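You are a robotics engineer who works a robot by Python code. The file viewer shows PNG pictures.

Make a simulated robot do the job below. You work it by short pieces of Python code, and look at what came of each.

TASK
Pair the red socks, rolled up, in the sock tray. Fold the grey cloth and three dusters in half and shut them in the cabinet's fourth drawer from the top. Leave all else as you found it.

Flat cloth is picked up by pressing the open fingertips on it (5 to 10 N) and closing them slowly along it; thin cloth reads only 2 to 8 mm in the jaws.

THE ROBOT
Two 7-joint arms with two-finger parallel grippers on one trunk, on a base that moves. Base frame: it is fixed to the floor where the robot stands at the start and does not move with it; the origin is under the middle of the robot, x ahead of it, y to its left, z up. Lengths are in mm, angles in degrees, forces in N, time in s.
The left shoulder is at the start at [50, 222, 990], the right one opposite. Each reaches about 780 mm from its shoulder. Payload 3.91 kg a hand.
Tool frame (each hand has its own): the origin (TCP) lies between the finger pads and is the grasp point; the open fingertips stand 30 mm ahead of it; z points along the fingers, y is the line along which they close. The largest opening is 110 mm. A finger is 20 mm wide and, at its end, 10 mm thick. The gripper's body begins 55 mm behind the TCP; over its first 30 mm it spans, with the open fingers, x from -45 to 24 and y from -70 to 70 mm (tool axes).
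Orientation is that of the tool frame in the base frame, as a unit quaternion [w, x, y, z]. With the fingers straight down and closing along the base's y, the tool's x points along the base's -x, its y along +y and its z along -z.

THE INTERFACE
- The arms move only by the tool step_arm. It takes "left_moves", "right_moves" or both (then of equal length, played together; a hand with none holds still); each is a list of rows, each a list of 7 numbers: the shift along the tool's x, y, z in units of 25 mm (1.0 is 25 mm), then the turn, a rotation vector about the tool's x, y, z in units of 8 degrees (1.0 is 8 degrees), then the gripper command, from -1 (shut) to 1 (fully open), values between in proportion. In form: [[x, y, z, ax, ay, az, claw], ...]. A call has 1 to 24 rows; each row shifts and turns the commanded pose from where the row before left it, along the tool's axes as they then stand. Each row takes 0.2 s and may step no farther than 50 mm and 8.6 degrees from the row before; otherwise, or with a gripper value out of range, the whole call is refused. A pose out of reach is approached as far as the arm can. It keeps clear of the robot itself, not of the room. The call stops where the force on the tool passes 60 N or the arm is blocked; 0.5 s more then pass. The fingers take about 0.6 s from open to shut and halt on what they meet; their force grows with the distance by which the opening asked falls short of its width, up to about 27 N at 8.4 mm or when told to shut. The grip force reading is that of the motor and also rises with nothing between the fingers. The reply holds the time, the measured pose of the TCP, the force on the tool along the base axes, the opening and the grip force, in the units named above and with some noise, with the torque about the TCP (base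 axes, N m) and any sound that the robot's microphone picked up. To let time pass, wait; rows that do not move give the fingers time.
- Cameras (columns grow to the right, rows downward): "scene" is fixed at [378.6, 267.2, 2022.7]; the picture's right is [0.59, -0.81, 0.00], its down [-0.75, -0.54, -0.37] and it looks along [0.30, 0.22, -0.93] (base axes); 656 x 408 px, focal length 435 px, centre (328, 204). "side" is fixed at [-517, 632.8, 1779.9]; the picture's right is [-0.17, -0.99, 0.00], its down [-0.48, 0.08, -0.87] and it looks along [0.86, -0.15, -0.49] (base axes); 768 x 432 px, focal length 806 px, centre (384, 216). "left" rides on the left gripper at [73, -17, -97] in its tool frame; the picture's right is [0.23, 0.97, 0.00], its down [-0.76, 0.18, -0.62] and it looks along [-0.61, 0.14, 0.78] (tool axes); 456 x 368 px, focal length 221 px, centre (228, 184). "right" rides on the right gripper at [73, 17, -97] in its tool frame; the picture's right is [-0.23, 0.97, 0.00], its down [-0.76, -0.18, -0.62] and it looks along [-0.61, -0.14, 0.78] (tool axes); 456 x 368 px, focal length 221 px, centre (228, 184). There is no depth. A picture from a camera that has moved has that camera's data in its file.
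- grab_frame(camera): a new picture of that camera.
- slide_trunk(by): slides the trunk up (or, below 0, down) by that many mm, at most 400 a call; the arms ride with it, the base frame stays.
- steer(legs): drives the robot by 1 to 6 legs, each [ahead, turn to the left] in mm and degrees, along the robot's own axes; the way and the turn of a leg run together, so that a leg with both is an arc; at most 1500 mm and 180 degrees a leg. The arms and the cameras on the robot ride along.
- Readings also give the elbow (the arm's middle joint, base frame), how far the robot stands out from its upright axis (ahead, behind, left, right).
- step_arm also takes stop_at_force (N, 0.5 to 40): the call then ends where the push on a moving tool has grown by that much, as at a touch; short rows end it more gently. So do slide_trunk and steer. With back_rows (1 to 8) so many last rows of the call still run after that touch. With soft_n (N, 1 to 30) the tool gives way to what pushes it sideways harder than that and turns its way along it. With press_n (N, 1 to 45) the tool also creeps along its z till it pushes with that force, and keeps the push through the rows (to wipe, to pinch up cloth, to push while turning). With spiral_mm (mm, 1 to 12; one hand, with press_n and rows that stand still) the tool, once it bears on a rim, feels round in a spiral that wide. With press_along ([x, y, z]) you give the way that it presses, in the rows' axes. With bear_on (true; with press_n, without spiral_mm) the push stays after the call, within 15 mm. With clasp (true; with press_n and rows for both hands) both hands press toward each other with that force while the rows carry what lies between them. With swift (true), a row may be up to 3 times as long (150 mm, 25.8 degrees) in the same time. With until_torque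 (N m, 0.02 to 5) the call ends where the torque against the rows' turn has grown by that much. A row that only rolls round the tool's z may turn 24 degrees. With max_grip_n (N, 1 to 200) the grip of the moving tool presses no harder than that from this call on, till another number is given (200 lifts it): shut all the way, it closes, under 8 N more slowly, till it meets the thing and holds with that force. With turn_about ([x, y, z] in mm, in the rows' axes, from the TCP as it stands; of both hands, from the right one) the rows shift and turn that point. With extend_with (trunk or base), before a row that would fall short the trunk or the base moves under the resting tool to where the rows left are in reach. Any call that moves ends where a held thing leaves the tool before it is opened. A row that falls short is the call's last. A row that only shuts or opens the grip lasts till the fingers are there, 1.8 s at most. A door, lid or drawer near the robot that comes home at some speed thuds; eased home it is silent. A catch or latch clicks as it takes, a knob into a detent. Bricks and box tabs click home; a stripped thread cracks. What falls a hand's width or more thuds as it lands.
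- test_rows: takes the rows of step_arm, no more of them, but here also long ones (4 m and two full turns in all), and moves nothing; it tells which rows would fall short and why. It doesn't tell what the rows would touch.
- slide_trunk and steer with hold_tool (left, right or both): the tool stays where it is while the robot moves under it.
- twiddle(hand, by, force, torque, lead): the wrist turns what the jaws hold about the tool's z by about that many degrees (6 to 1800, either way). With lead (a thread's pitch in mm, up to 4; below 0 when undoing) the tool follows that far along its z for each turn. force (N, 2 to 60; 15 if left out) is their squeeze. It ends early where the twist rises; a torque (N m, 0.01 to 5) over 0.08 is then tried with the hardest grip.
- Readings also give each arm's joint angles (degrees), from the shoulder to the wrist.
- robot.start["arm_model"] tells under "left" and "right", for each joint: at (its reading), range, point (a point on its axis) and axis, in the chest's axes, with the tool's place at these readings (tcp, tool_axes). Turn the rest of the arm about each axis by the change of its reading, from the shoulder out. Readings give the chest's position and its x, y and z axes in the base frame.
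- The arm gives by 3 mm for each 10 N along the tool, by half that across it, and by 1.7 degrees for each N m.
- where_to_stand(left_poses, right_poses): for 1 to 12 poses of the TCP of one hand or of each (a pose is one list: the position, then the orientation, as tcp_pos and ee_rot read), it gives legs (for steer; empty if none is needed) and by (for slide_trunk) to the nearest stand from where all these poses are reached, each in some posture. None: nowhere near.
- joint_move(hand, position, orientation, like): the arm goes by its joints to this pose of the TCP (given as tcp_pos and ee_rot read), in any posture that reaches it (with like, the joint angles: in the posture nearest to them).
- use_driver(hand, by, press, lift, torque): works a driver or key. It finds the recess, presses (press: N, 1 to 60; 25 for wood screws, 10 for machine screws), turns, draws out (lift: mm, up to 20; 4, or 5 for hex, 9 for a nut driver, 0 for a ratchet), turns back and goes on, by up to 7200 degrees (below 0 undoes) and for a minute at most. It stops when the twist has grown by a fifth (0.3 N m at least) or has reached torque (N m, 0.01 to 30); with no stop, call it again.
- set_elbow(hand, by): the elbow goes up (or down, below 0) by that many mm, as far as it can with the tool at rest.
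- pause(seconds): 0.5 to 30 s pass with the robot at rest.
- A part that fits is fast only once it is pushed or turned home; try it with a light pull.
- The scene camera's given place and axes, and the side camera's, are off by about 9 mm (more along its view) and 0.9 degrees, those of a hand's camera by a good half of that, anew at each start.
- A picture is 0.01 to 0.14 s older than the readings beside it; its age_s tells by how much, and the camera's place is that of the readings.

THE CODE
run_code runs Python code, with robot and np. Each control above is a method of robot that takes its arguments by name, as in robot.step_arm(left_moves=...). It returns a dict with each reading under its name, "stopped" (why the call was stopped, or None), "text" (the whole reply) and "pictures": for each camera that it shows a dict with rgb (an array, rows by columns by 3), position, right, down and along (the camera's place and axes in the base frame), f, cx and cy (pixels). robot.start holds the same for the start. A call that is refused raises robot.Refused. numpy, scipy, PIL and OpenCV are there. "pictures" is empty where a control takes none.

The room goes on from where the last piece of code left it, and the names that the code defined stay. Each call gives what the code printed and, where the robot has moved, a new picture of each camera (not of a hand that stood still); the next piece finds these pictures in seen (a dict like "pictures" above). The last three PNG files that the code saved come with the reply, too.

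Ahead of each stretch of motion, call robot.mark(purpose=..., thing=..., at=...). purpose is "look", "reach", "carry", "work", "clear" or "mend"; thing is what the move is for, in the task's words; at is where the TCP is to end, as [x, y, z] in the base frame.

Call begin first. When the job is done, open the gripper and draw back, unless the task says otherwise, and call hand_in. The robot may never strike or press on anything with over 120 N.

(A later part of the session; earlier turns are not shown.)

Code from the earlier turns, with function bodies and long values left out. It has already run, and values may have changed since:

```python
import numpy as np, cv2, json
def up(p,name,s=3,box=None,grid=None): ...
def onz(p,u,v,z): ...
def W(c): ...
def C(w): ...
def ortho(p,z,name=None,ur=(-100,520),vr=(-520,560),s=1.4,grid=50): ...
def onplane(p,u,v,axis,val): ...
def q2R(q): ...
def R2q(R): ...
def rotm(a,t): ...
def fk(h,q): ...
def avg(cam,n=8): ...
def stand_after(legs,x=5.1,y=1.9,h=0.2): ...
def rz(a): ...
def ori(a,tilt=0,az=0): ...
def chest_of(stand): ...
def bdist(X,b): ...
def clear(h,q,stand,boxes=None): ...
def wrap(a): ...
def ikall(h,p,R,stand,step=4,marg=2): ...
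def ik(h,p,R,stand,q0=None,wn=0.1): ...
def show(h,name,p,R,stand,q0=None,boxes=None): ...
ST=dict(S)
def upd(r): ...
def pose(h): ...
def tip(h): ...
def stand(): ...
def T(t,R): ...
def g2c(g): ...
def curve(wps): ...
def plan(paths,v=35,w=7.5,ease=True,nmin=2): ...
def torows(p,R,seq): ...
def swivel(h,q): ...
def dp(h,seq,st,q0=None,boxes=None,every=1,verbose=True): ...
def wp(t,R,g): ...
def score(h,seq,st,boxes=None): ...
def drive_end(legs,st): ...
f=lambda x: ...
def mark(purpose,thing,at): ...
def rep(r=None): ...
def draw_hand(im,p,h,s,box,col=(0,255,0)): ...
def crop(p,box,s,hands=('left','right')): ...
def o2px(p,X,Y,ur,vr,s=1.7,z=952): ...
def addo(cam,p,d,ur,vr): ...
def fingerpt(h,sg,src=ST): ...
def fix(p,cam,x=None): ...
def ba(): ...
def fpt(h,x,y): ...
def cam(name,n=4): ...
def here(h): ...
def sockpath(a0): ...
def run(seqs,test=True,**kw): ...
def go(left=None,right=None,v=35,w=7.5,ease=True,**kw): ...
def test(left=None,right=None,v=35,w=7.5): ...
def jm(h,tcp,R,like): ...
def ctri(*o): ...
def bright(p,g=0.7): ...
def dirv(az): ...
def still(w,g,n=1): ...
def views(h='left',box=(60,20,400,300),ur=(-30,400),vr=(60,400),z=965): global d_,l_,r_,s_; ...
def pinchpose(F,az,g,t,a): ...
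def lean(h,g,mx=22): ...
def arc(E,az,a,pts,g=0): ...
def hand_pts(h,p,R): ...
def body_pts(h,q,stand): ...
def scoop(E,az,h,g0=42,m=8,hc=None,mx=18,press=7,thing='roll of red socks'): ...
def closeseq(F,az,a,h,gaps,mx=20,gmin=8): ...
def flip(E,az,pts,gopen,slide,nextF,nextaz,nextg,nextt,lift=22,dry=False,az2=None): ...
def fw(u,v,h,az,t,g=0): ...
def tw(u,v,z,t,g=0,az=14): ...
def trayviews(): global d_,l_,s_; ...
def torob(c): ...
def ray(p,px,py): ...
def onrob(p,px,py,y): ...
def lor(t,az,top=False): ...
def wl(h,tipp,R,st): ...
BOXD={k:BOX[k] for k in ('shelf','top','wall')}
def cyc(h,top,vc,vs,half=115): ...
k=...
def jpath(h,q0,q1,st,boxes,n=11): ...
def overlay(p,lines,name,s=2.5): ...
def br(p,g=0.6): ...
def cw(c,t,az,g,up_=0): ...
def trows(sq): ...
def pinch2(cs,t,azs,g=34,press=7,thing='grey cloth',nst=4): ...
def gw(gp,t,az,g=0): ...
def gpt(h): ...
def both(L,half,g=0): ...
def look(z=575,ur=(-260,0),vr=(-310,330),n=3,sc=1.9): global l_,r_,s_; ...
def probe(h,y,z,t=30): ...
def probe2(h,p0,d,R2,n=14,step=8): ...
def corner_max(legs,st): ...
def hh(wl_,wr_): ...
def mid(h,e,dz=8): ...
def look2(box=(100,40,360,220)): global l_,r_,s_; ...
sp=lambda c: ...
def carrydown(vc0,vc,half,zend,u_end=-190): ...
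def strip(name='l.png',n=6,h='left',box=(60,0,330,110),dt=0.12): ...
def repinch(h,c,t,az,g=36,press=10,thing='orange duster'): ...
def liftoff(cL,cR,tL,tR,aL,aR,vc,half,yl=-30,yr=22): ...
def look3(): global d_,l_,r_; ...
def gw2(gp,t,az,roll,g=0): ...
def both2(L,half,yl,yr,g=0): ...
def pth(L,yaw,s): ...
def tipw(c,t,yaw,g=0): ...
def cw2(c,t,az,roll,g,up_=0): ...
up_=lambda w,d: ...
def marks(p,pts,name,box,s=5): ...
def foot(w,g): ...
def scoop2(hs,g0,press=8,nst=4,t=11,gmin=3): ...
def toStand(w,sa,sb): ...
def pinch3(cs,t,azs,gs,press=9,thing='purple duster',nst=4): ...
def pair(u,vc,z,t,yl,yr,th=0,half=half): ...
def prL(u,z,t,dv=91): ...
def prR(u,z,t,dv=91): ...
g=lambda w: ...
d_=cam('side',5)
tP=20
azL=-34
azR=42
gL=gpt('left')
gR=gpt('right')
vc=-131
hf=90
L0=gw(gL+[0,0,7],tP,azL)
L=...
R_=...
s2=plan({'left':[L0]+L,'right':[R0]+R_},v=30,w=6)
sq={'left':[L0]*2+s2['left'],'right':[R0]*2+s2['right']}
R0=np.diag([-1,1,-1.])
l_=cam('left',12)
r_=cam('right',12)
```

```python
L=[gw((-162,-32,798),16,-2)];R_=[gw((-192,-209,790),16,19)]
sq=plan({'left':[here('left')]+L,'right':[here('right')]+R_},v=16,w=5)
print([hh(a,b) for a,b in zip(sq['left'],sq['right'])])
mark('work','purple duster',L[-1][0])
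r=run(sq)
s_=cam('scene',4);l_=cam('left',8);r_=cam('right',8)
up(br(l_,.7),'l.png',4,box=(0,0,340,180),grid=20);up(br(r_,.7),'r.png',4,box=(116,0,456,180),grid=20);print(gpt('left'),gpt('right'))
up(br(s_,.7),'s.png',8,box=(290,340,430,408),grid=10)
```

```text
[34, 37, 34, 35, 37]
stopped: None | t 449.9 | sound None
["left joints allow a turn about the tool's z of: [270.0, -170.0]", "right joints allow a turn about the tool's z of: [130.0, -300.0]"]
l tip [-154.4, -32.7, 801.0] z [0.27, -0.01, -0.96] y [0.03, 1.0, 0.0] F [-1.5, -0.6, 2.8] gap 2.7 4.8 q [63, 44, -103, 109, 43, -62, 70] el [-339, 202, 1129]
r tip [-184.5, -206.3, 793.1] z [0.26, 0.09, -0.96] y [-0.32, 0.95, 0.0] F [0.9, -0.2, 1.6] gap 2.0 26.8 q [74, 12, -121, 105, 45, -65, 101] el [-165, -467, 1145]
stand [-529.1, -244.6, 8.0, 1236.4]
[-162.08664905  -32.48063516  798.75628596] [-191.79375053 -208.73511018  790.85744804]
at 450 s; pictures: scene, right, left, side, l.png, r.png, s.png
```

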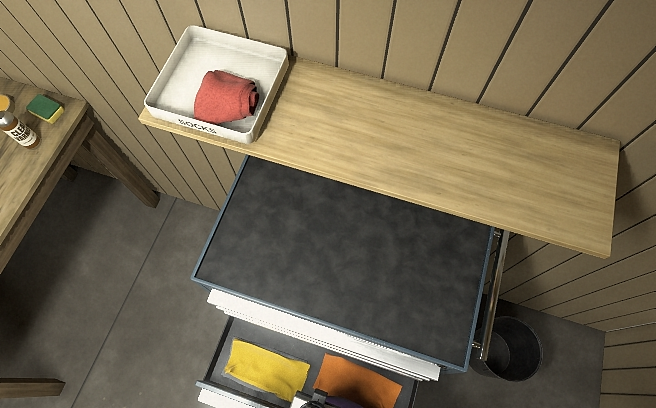

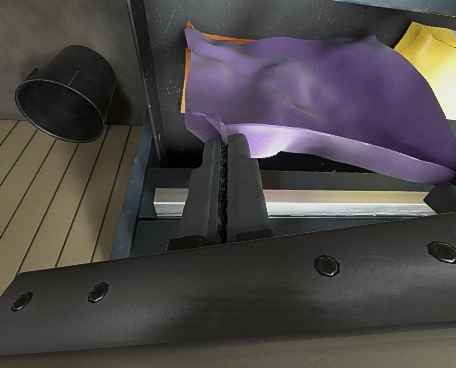

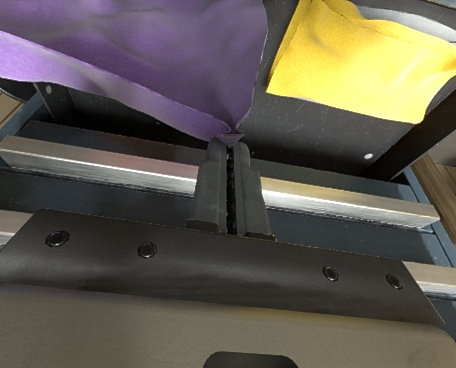

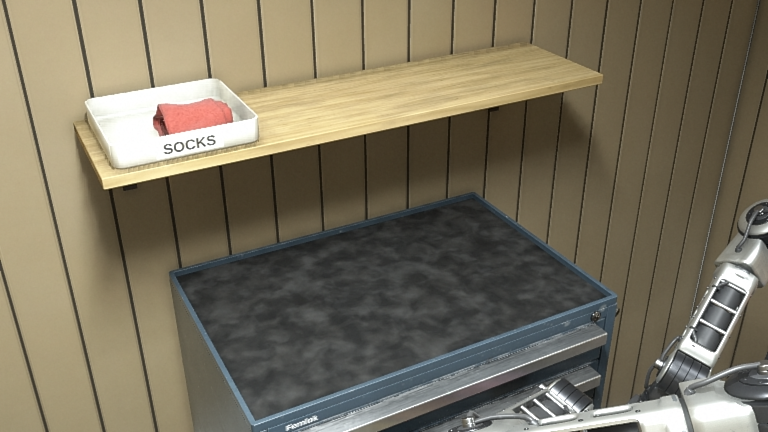

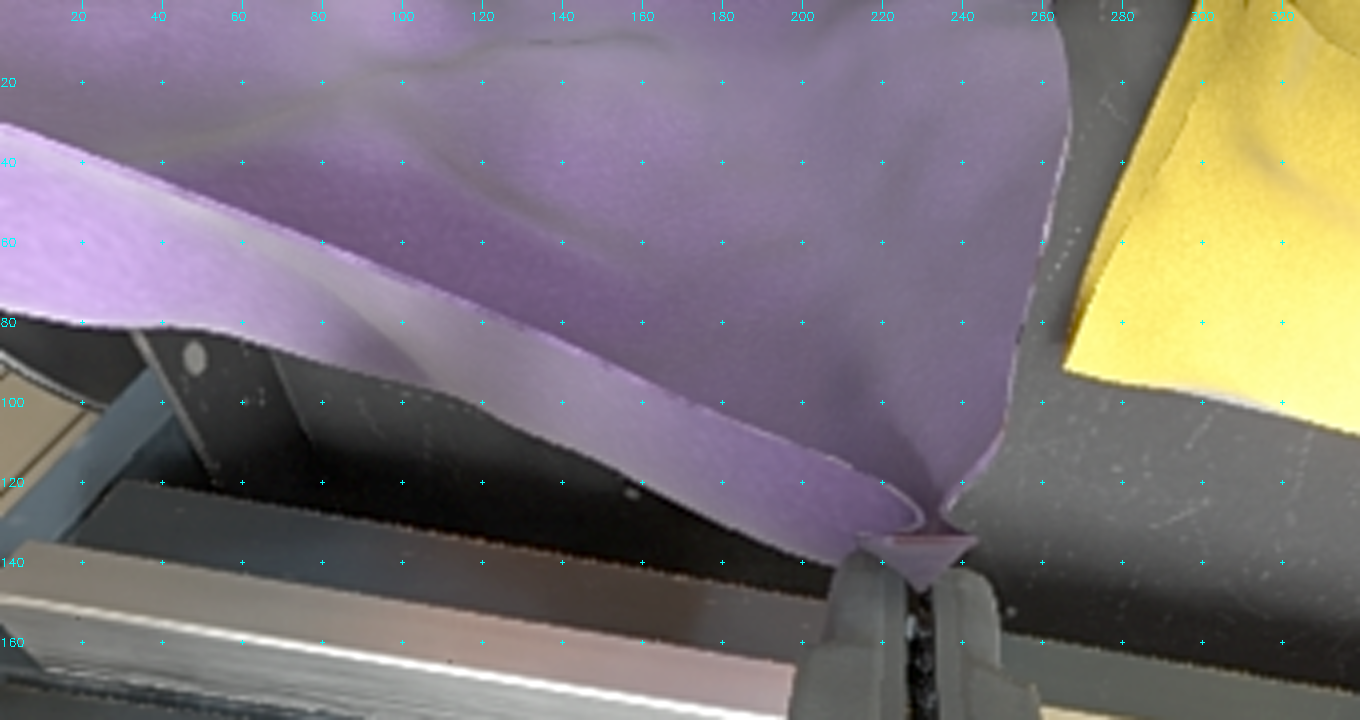

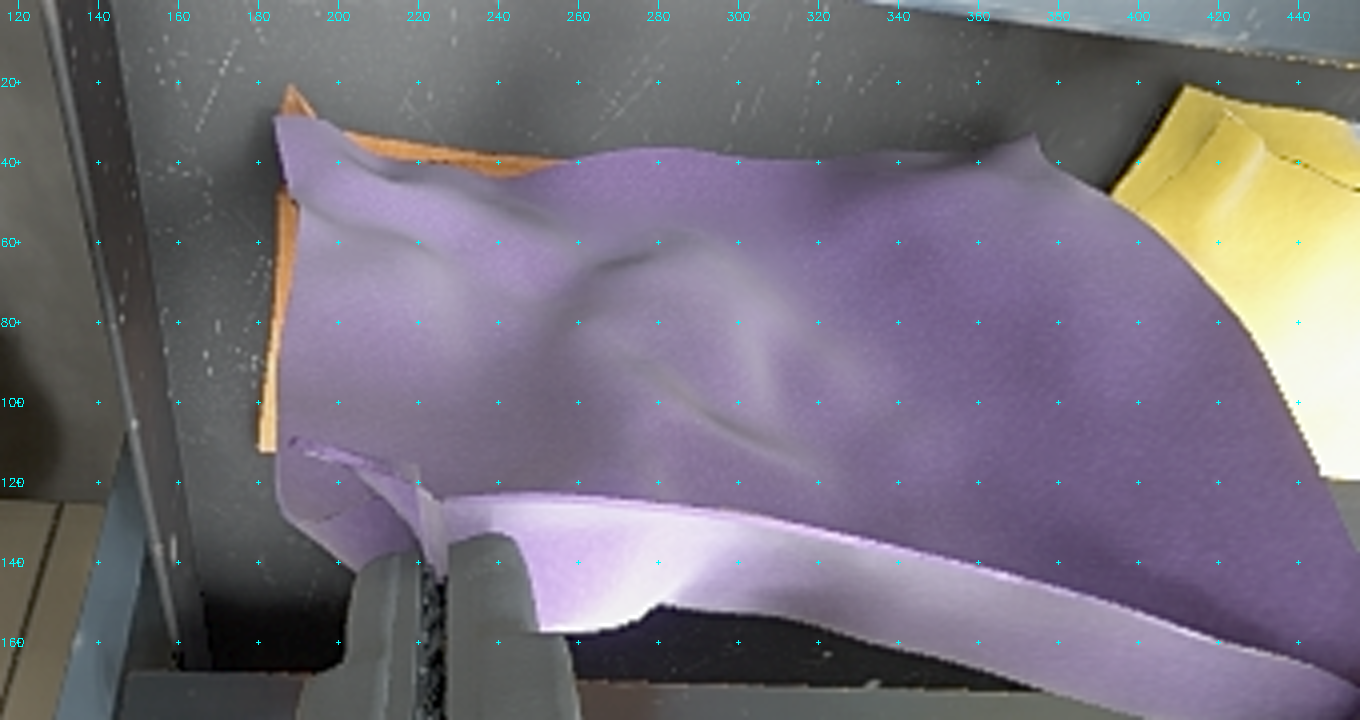

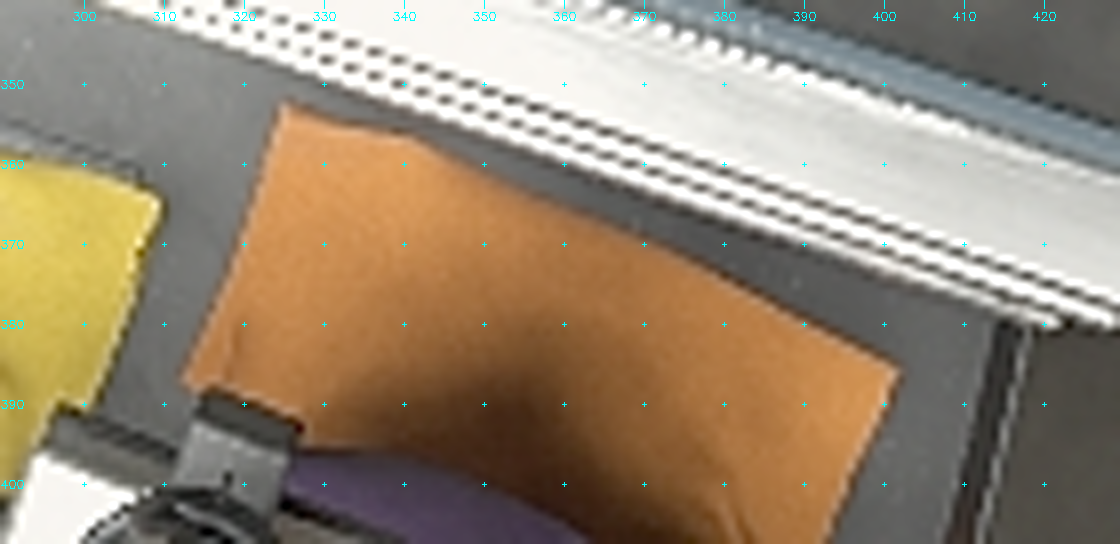

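```python
for z in (576,586,596): print(z,[C(onz(r_,*p,z)).round().tolist() for p in [(184,29),(240,43),(285,36),(340,38),(373,33)]])
L=[gw((-140,-32,778),21,-4),gw((-100,-32,752),30,-7),gw((-74,-32,712),37,-8),gw((-70,-32,674),41,-8)]
R_=[gw((-164,-210,772),21,17),gw((-112,-211,752),30,14),gw((-78,-212,712),37,12),gw((-72,-212,672),41,12)]
sq=plan({'left':[here('left')]+L,'right':[here('right')]+R_},v=16,w=5)
for h in sq: dp(h,sq[h],stand(),np.array(ST[h+'_joint angles']),BOXD,every=4)
print([hh(a,b) for a,b in zip(sq['left'],sq['right'])])
print([round(np.linalg.norm(g(a)-g(b))) for a,b in zip(sq['left'],sq['right'])])
```

```text
576 [[-170.0, -245.0, 576.0], [-160.0, -175.0, 576.0], [-173.0, -119.0, 576.0], [-177.0, -46.0, 576.0], [-186.0, -6.0, 576.0]]
586 [[-173.0, -244.0, 586.0], [-164.0, -177.0, 586.0], [-176.0, -122.0, 586.0], [-180.0, -52.0, 586.0], [-189.0, -13.0, 586.0]]
596 [[-177.0, -244.0, 596.0], [-168.0, -178.0, 596.0], [-180.0, -126.0, 596.0], [-183.0, -58.0, 596.0], [-192.0, -20.0, 596.0]]
0 [-157, -32, 824] [58, 44, -98, 108, 40, -62, 68] sw 90 {}
4 [-118, -31, 791] [54, 42, -98, 99, 27, -51, 68] sw 90 {}
8 [-88, -30, 750] [48, 37, -97, 86, 12, -39, 75] sw 90 {'handles': 39}
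12 [-84, -30, 702] [42, 31, -97, 73, -6, -31, 88] sw 90 {'handles': 41}
max joint step 5.0 min clear {'shelf': (472, 0), 'top': (71, 8), 'wall': (543, 8), 'handles': (39, 8), 'blue': (444, 0), 'dfront': (56, 12), 'dL': (277, 12), 'dR': (212, 12), 'dfloor': (137, 12)}
0 [-186, -210, 816] [74, 12, -123, 104, 43, -63, 103] sw 101 {}
4 [-134, -212, 789] [70, 12, -123, 95, 31, -61, 107] sw 101 {}
8 [-92, -214, 750] [62, 10, -123, 82, 18, -58, 112] sw 101 {'handles': 39}
12 [-85, -215, 700] [53, 7, -123, 67, 6, -53, 117] sw 98 {'handles': 39}
max joint step 4.0 min clear {'shelf': (354, 0), 'top': (70, 9), 'wall': (542, 9), 'handles': (38, 9), 'blue': (183, 12), 'dfront': (54, 12), 'dL': (474, 12), 'dR': (85, 12), 'dfloor': (135, 12)}
[37, 37, 39, 41, 44, 45, 45, 45, 46, 46, 47, 48, 48]
[179, 180, 180, 180, 179, 179, 180, 180, 180, 180, 180, 180, 180]
at 450 s; pictures: none, as the robot has not moved
```

```python
L=[gw((-138,-32,780),21,-4),gw((-98,-32,755),30,-7),gw((-74,-32,712),37,-8),gw((-70,-32,674),41,-8)]
R_=[gw((-161,-210,775),21,17),gw((-106,-211,756),30,14),gw((-76,-212,713),37,12),gw((-70,-212,672),41,12)]
mark('work','purple duster',L[-1][0])
r=go(L,R_,v=16,w=5)
look2(box=(60,0,400,200))
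ortho(br(s_,.8),578,'o.png',(-260,0),(-310,330),1.9,grid=20);print(gpt('left'),gpt('right'))
```

```text
stopped: None | t 453.5 | sound None
["left joints allow a turn about the tool's z of: [310.0, -190.0]", "right joints allow a turn about the tool's z of: [110.0, -300.0]"]
l tip [-64.3, -32.1, 678.2] z [0.65, -0.09, -0.76] y [0.14, 0.99, -0.0] F [-1.0, -1.1, 3.4] gap 2.7 4.7 q [41, 31, -95, 73, -4, -31, 85] el [-360, 142, 1034]
r tip [-64.6, -211.0, 677.1] z [0.64, 0.14, -0.75] y [-0.21, 0.98, -0.0] F [2.8, 0.2, 1.1] gap 2.0 27.2 q [52, 7, -122, 67, 6, -53, 116] el [-218, -445, 1047]
stand [-529.1, -244.6, 8.0, 1236.0]
[-70.29452321 -31.20925661 673.02815149] [ -70.48566494 -212.32696613  671.83793842]
at 454 s; pictures: scene, right, left, side, l.png, r.png, o.png
```

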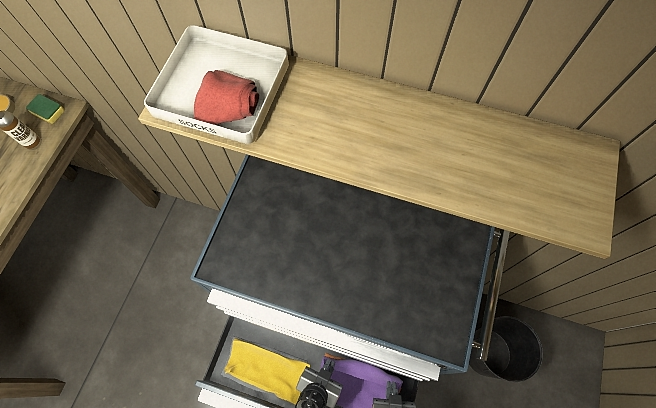

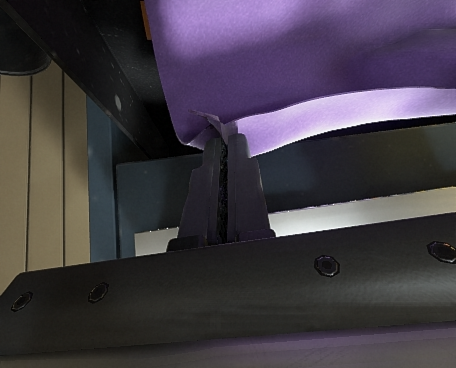

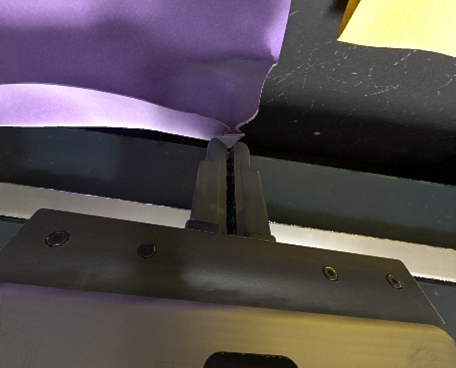

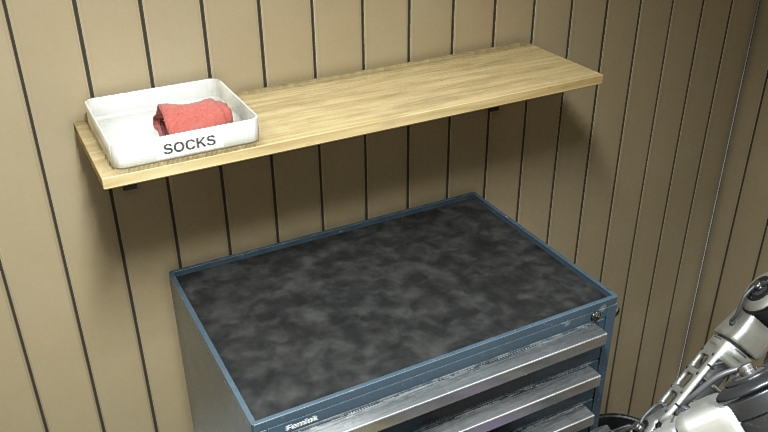

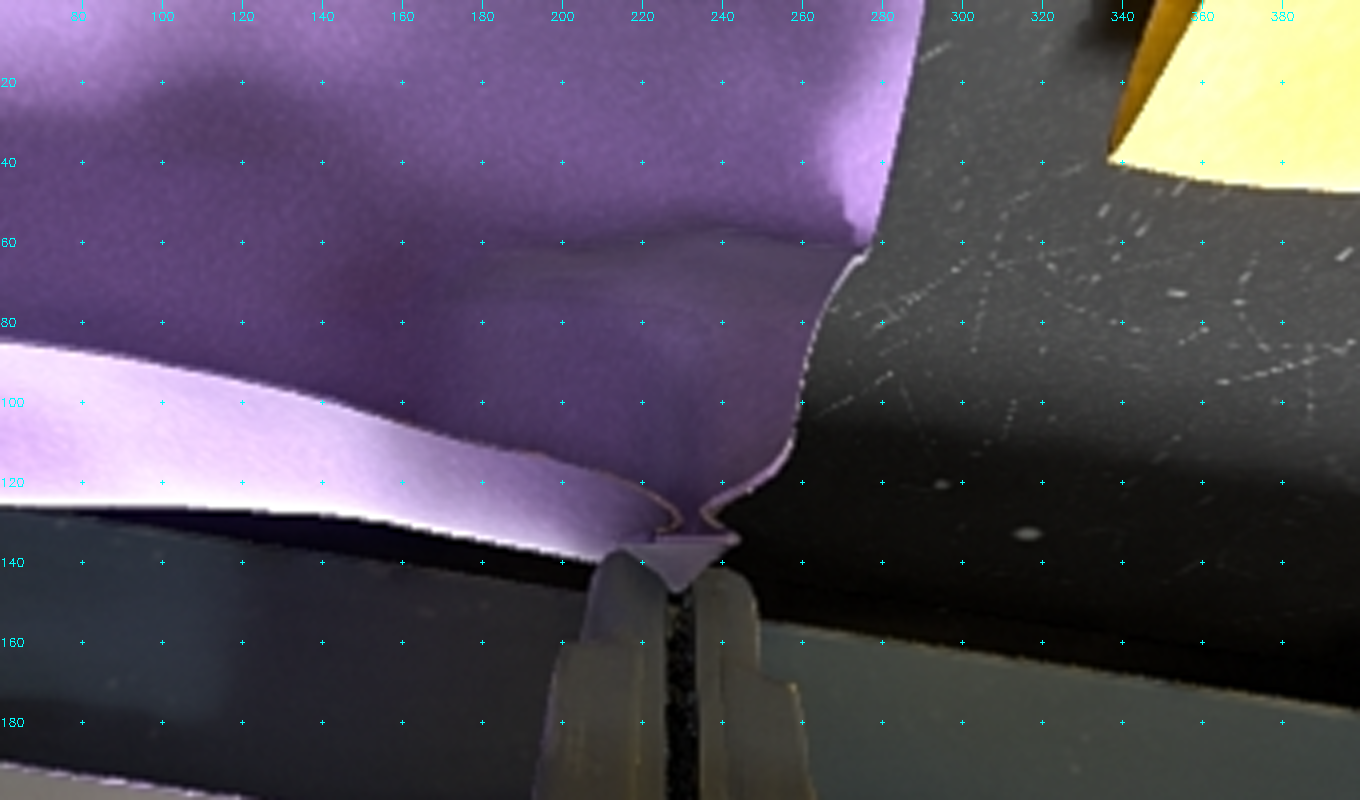

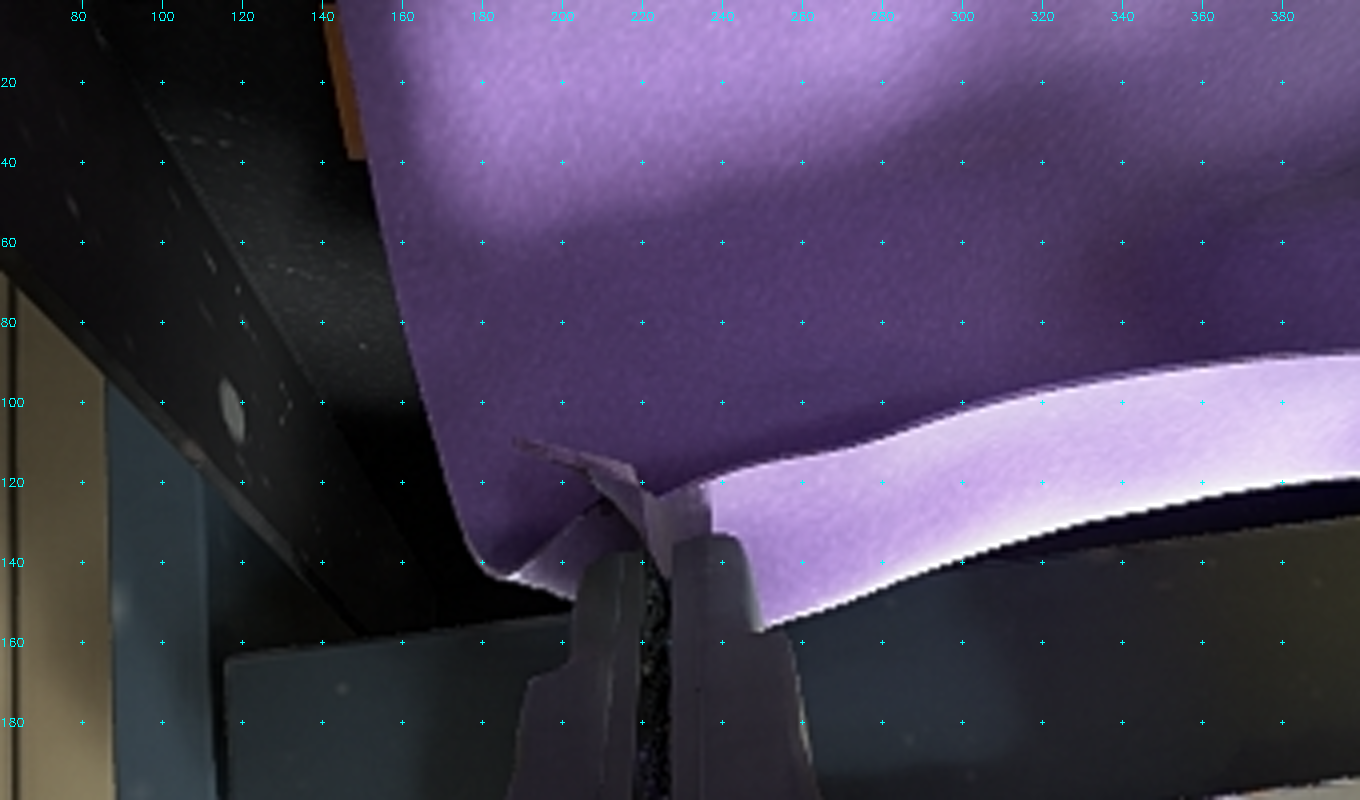

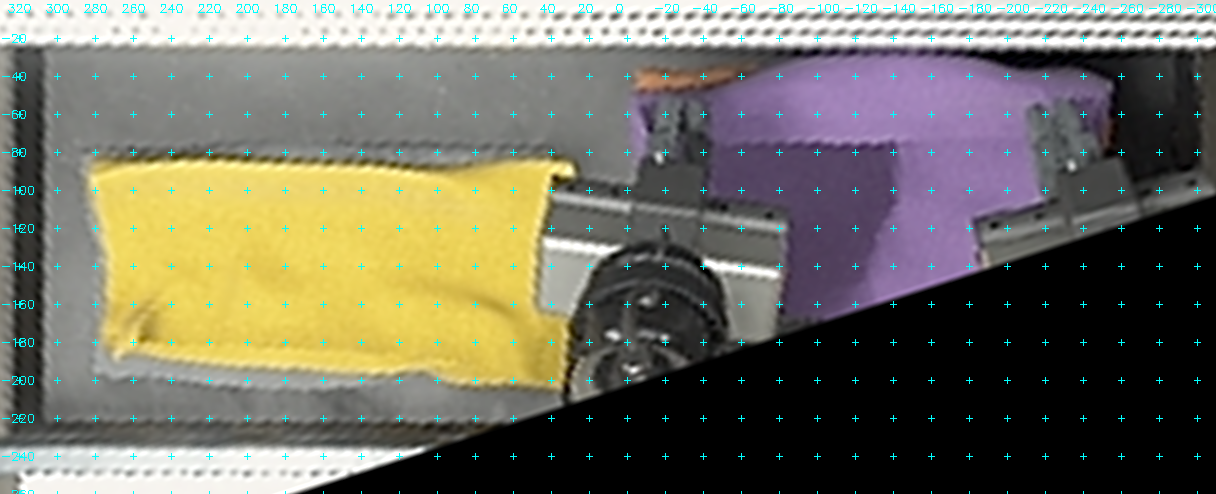

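```python
L=[gw((-98,-32,653),27,-8),gw((-126,-32,630),12,-8)];R_=[gw((-98,-212,652),27,12),gw((-126,-212,629),12,12)]
mark('work','purple duster',L[-1][0])
r=go(L,R_,v=16,w=5)
look2(box=(60,0,400,200))
ortho(br(s_,.8),578,'o.png',(-260,0),(-310,330),1.9,grid=20);print(gpt('left'),gpt('right'))
```

```text
stopped: None | t 455.5 | sound None
["left joints allow a turn about the tool's z of: [240.0, -180.0]", "right joints allow a turn about the tool's z of: [130.0, -260.0]"]
l tip [-118.1, -33.8, 631.8] z [0.2, -0.03, -0.98] y [0.14, 0.99, -0.0] F [0.4, -0.9, 2.8] gap 2.7 5.1 q [54, 22, -115, 62, 56, -35, 52] el [-303, 105, 1062]
r tip [-118.2, -210.1, 631.0] z [0.2, 0.04, -0.98] y [-0.21, 0.98, -0.0] F [2.4, 0.8, 1.9] gap 2.0 27.1 q [53, 1, -120, 54, 54, -43, 78] el [-220, -416, 1049]
stand [-529.1, -244.6, 8.0, 1236.9]
[-125.79744832  -32.70184638  630.09317362] [-125.90044923 -211.76529065  629.29328601]
at 456 s; pictures: scene, right, left, side, l.png, r.png, o.png
```

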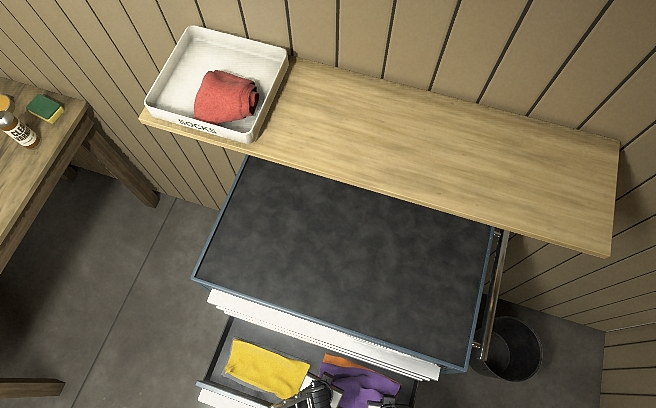

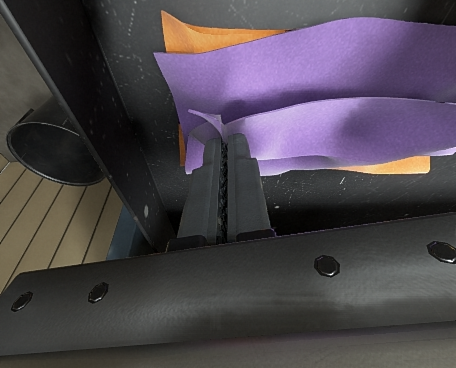

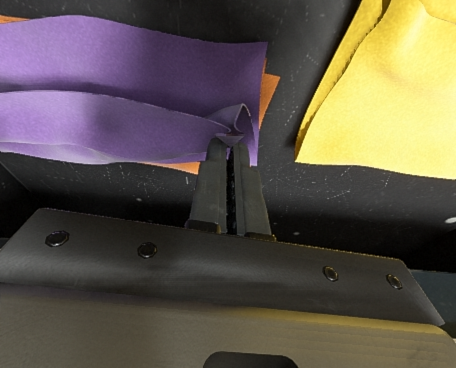

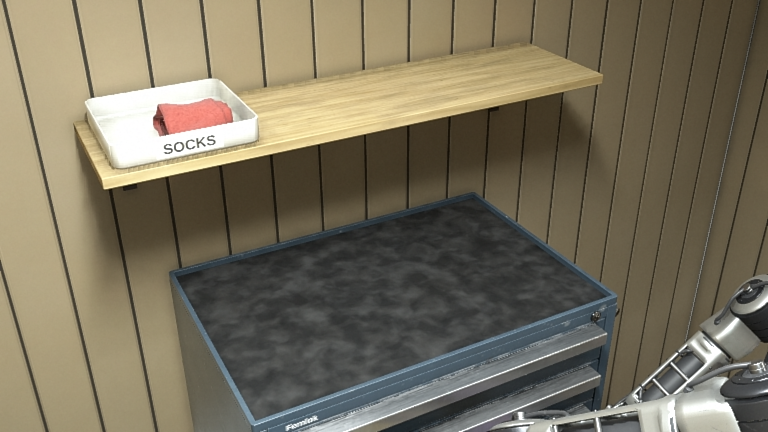

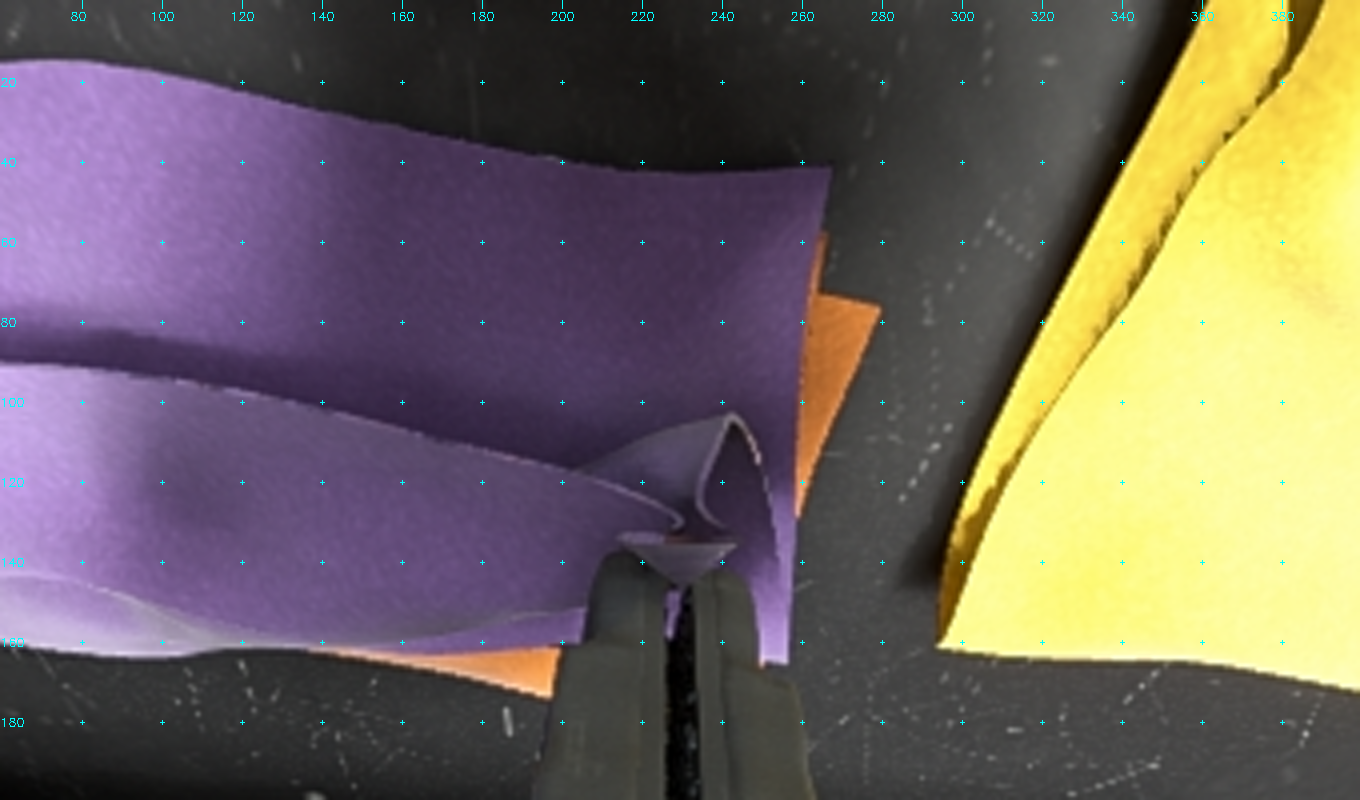

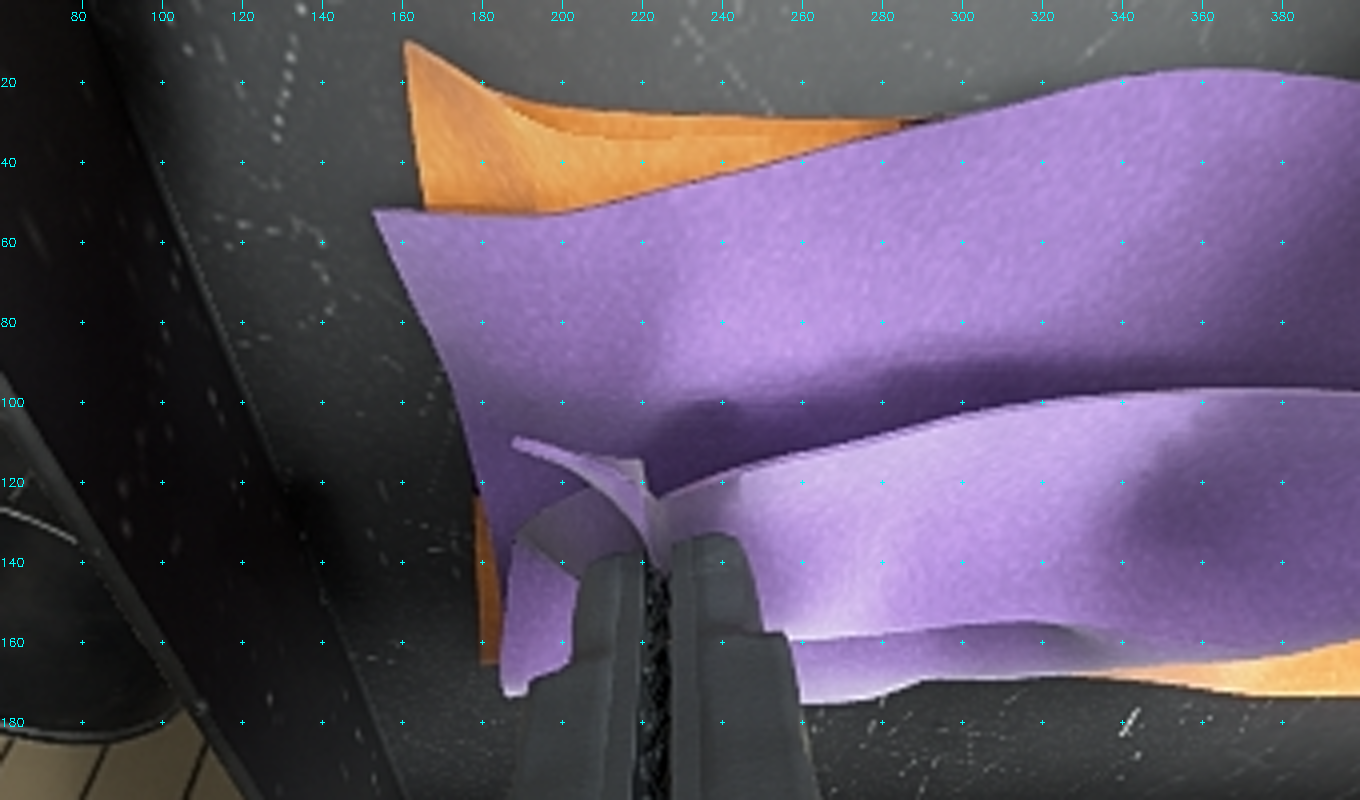

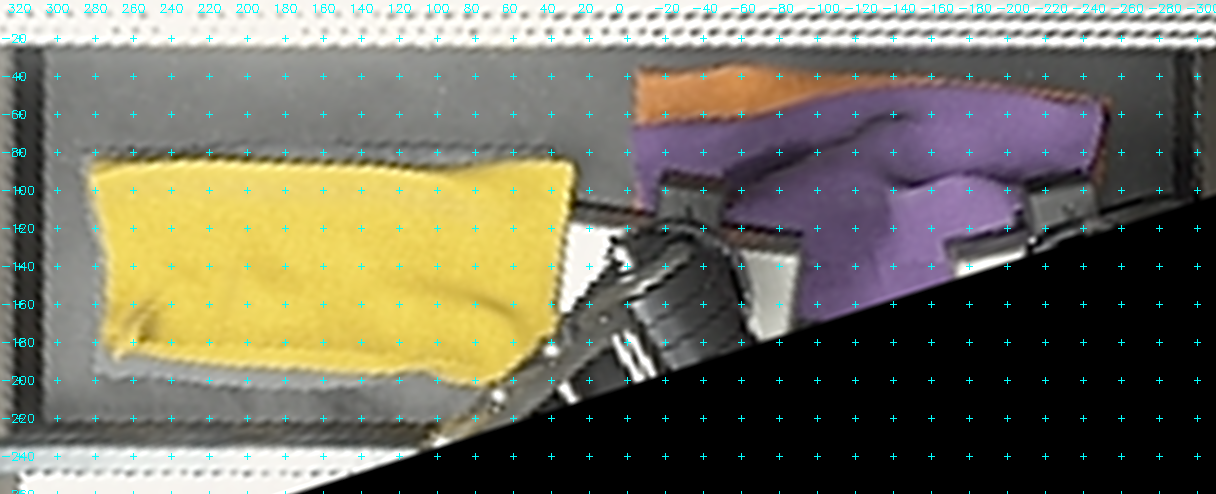

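```python
z=577
print('LB',C(onz(l_,267.5,41,575)).round(),'left edge',[C(onz(l_,*p,z)).round().tolist() for p in [(260,90),(257,164)]])
print('lower edge by l',[C(onz(l_,*p,z)).round().tolist() for p in [(220,42),(160,31),(80,14)]])
print('RB',C(onz(r_,152.5,52,z)).round(),'right edge',[C(onz(r_,*p,z)).round().tolist() for p in [(172,95),(185,140)]])
print('lower edge by r',[C(onz(r_,*p,z)).round().tolist() for p in [(200,53),(280,33),(360,16)]])
print('fold by l',[C(onz(l_,*p,586)).round().tolist() for p in [(100,163),(190,161),(256,165)]])
print('fold by r',[C(onz(r_,*p,586)).round().tolist() for p in [(186,173),(270,175),(340,167)]])
print('held R corner',[C(onz(r_,188,109,zz)).round().tolist() for zz in (625,632,640)])
print('held L corner',[C(onz(l_,229,146,zz)).round().tolist() for zz in (632,640,648)])
print('top edge',[C(onz(l_,*p,622)).round().tolist() for p in [(200,116),(140,101),(70,90)]],[C(onz(r_,*p,622)).round().tolist() for p in [(250,116),(320,100),(390,97)]])
```

```text
LB [-168.  -14.  575.] left edge [[-135.0, -13.0, 577.0], [-57.0, -1.0, 577.0]]
lower edge by l [[-165.0, -45.0, 577.0], [-167.0, -84.0, 577.0], [-172.0, -132.0, 577.0]]
RB [-155. -255.  577.] right edge [[-126.0, -249.0, 577.0], [-85.0, -246.0, 577.0]]
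lower edge by r [[-154.0, -225.0, 577.0], [-163.0, -176.0, 577.0], [-171.0, -131.0, 577.0]]
fold by l [[-47.0, -161.0, 586.0], [-61.0, -68.0, 586.0], [-64.0, -3.0, 586.0]]
fold by r [[-53.0, -249.0, 586.0], [-45.0, -168.0, 586.0], [-53.0, -101.0, 586.0]]
held R corner [[-144.0, -231.0, 625.0], [-148.0, -230.0, 632.0], [-153.0, -228.0, 640.0]]
held L corner [[-125.0, -33.0, 632.0], [-132.0, -34.0, 640.0], [-138.0, -34.0, 648.0]]
top edge [[-138.0, -53.0, 622.0], [-144.0, -88.0, 622.0], [-147.0, -127.0, 622.0]] [[-136.0, -197.0, 622.0], [-145.0, -160.0, 622.0], [-145.0, -122.0, 622.0]]
at 456 s; pictures: none, as the robot has not moved
```

```python
L=[gw((-150,-41,622),10,-6),gw((-157,-44,603),8,-4),gw((-156,-44.5,588),7,-4)]
R_=[gw((-138,-220,620),10,14),gw((-142,-224,603),8,15),gw((-141,-224.5,590),7,15)]
sq=plan({'left':[here('left')]+L,'right':[here('right')]+R_},v=12,w=4)
print([hh(a,b) for a,b in zip(sq['left'],sq['right'])])
for h in sq: dp(h,sq[h],stand(),np.array(ST[h+'_joint angles']),BOXD,every=9)
mark('work','purple duster',L[-1][0])
r=run(sq)
look2(box=(60,0,400,200))
ortho(br(s_,.8),578,'o.png',(-260,0),(-310,330),1.9,grid=20);print(gpt('left'),gpt('right'))
```

```text
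[29, 29, 29, 29, 29, 29, 29]
0 [-130, -35, 661] [54, 22, -115, 64, 55, -35, 54] sw 106 {}
6 [-152, -45, 619] [47, 16, -114, 51, 62, -35, 49] sw 103 {'dfront': 33}
max joint step 5.0 min clear {'shelf': (508, 0), 'top': (85, 0), 'wall': (557, 0), 'handles': (53, 0), 'blue': (431, 4), 'dfront': (33, 6), 'dL': (279, 0), 'dR': (172, 6), 'dfloor': (98, 6)}
0 [-127, -213, 660] [53, 2, -121, 55, 54, -43, 79] sw 100 {'handles': 46}
6 [-137, -223, 621] [47, -3, -121, 40, 66, -38, 61] sw 99 {'dfront': 36, 'dR': 33}
max joint step 5.0 min clear {'shelf': (439, 0), 'top': (78, 0), 'wall': (550, 0), 'handles': (46, 0), 'blue': (190, 5), 'dfront': (36, 6), 'dL': (455, 0), 'dR': (33, 6), 'dfloor': (100, 6)}
stopped: None | t 457.5 | sound None
["left joints allow a turn about the tool's z of: [230.0, -170.0]", "right joints allow a turn about the tool's z of: [120.0, -230.0]"]
l tip [-148.6, -44.4, 589.3] z [0.13, -0.0, -0.99] y [0.06, 1.0, 0.0] F [-0.5, 0.1, 2.8] gap 2.7 3.8 q [48, 16, -115, 52, 62, -34, 50] el [-311, 73, 1035]
r tip [-133.7, -221.7, 591.1] z [0.12, 0.03, -0.99] y [-0.26, 0.97, 0.0] F [0.6, 0.6, 2.1] gap 2.0 26.6 q [46, -2, -118, 40, 64, -39, 61] el [-247, -401, 1025]
stand [-529.2, -244.6, 8.0, 1236.8]
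[-156.479909    -43.92303373  588.33437245] [-141.39251973 -223.76557472  590.14065894]
at 457 s; pictures: scene, right, left, side, l.png, r.png, o.png
```

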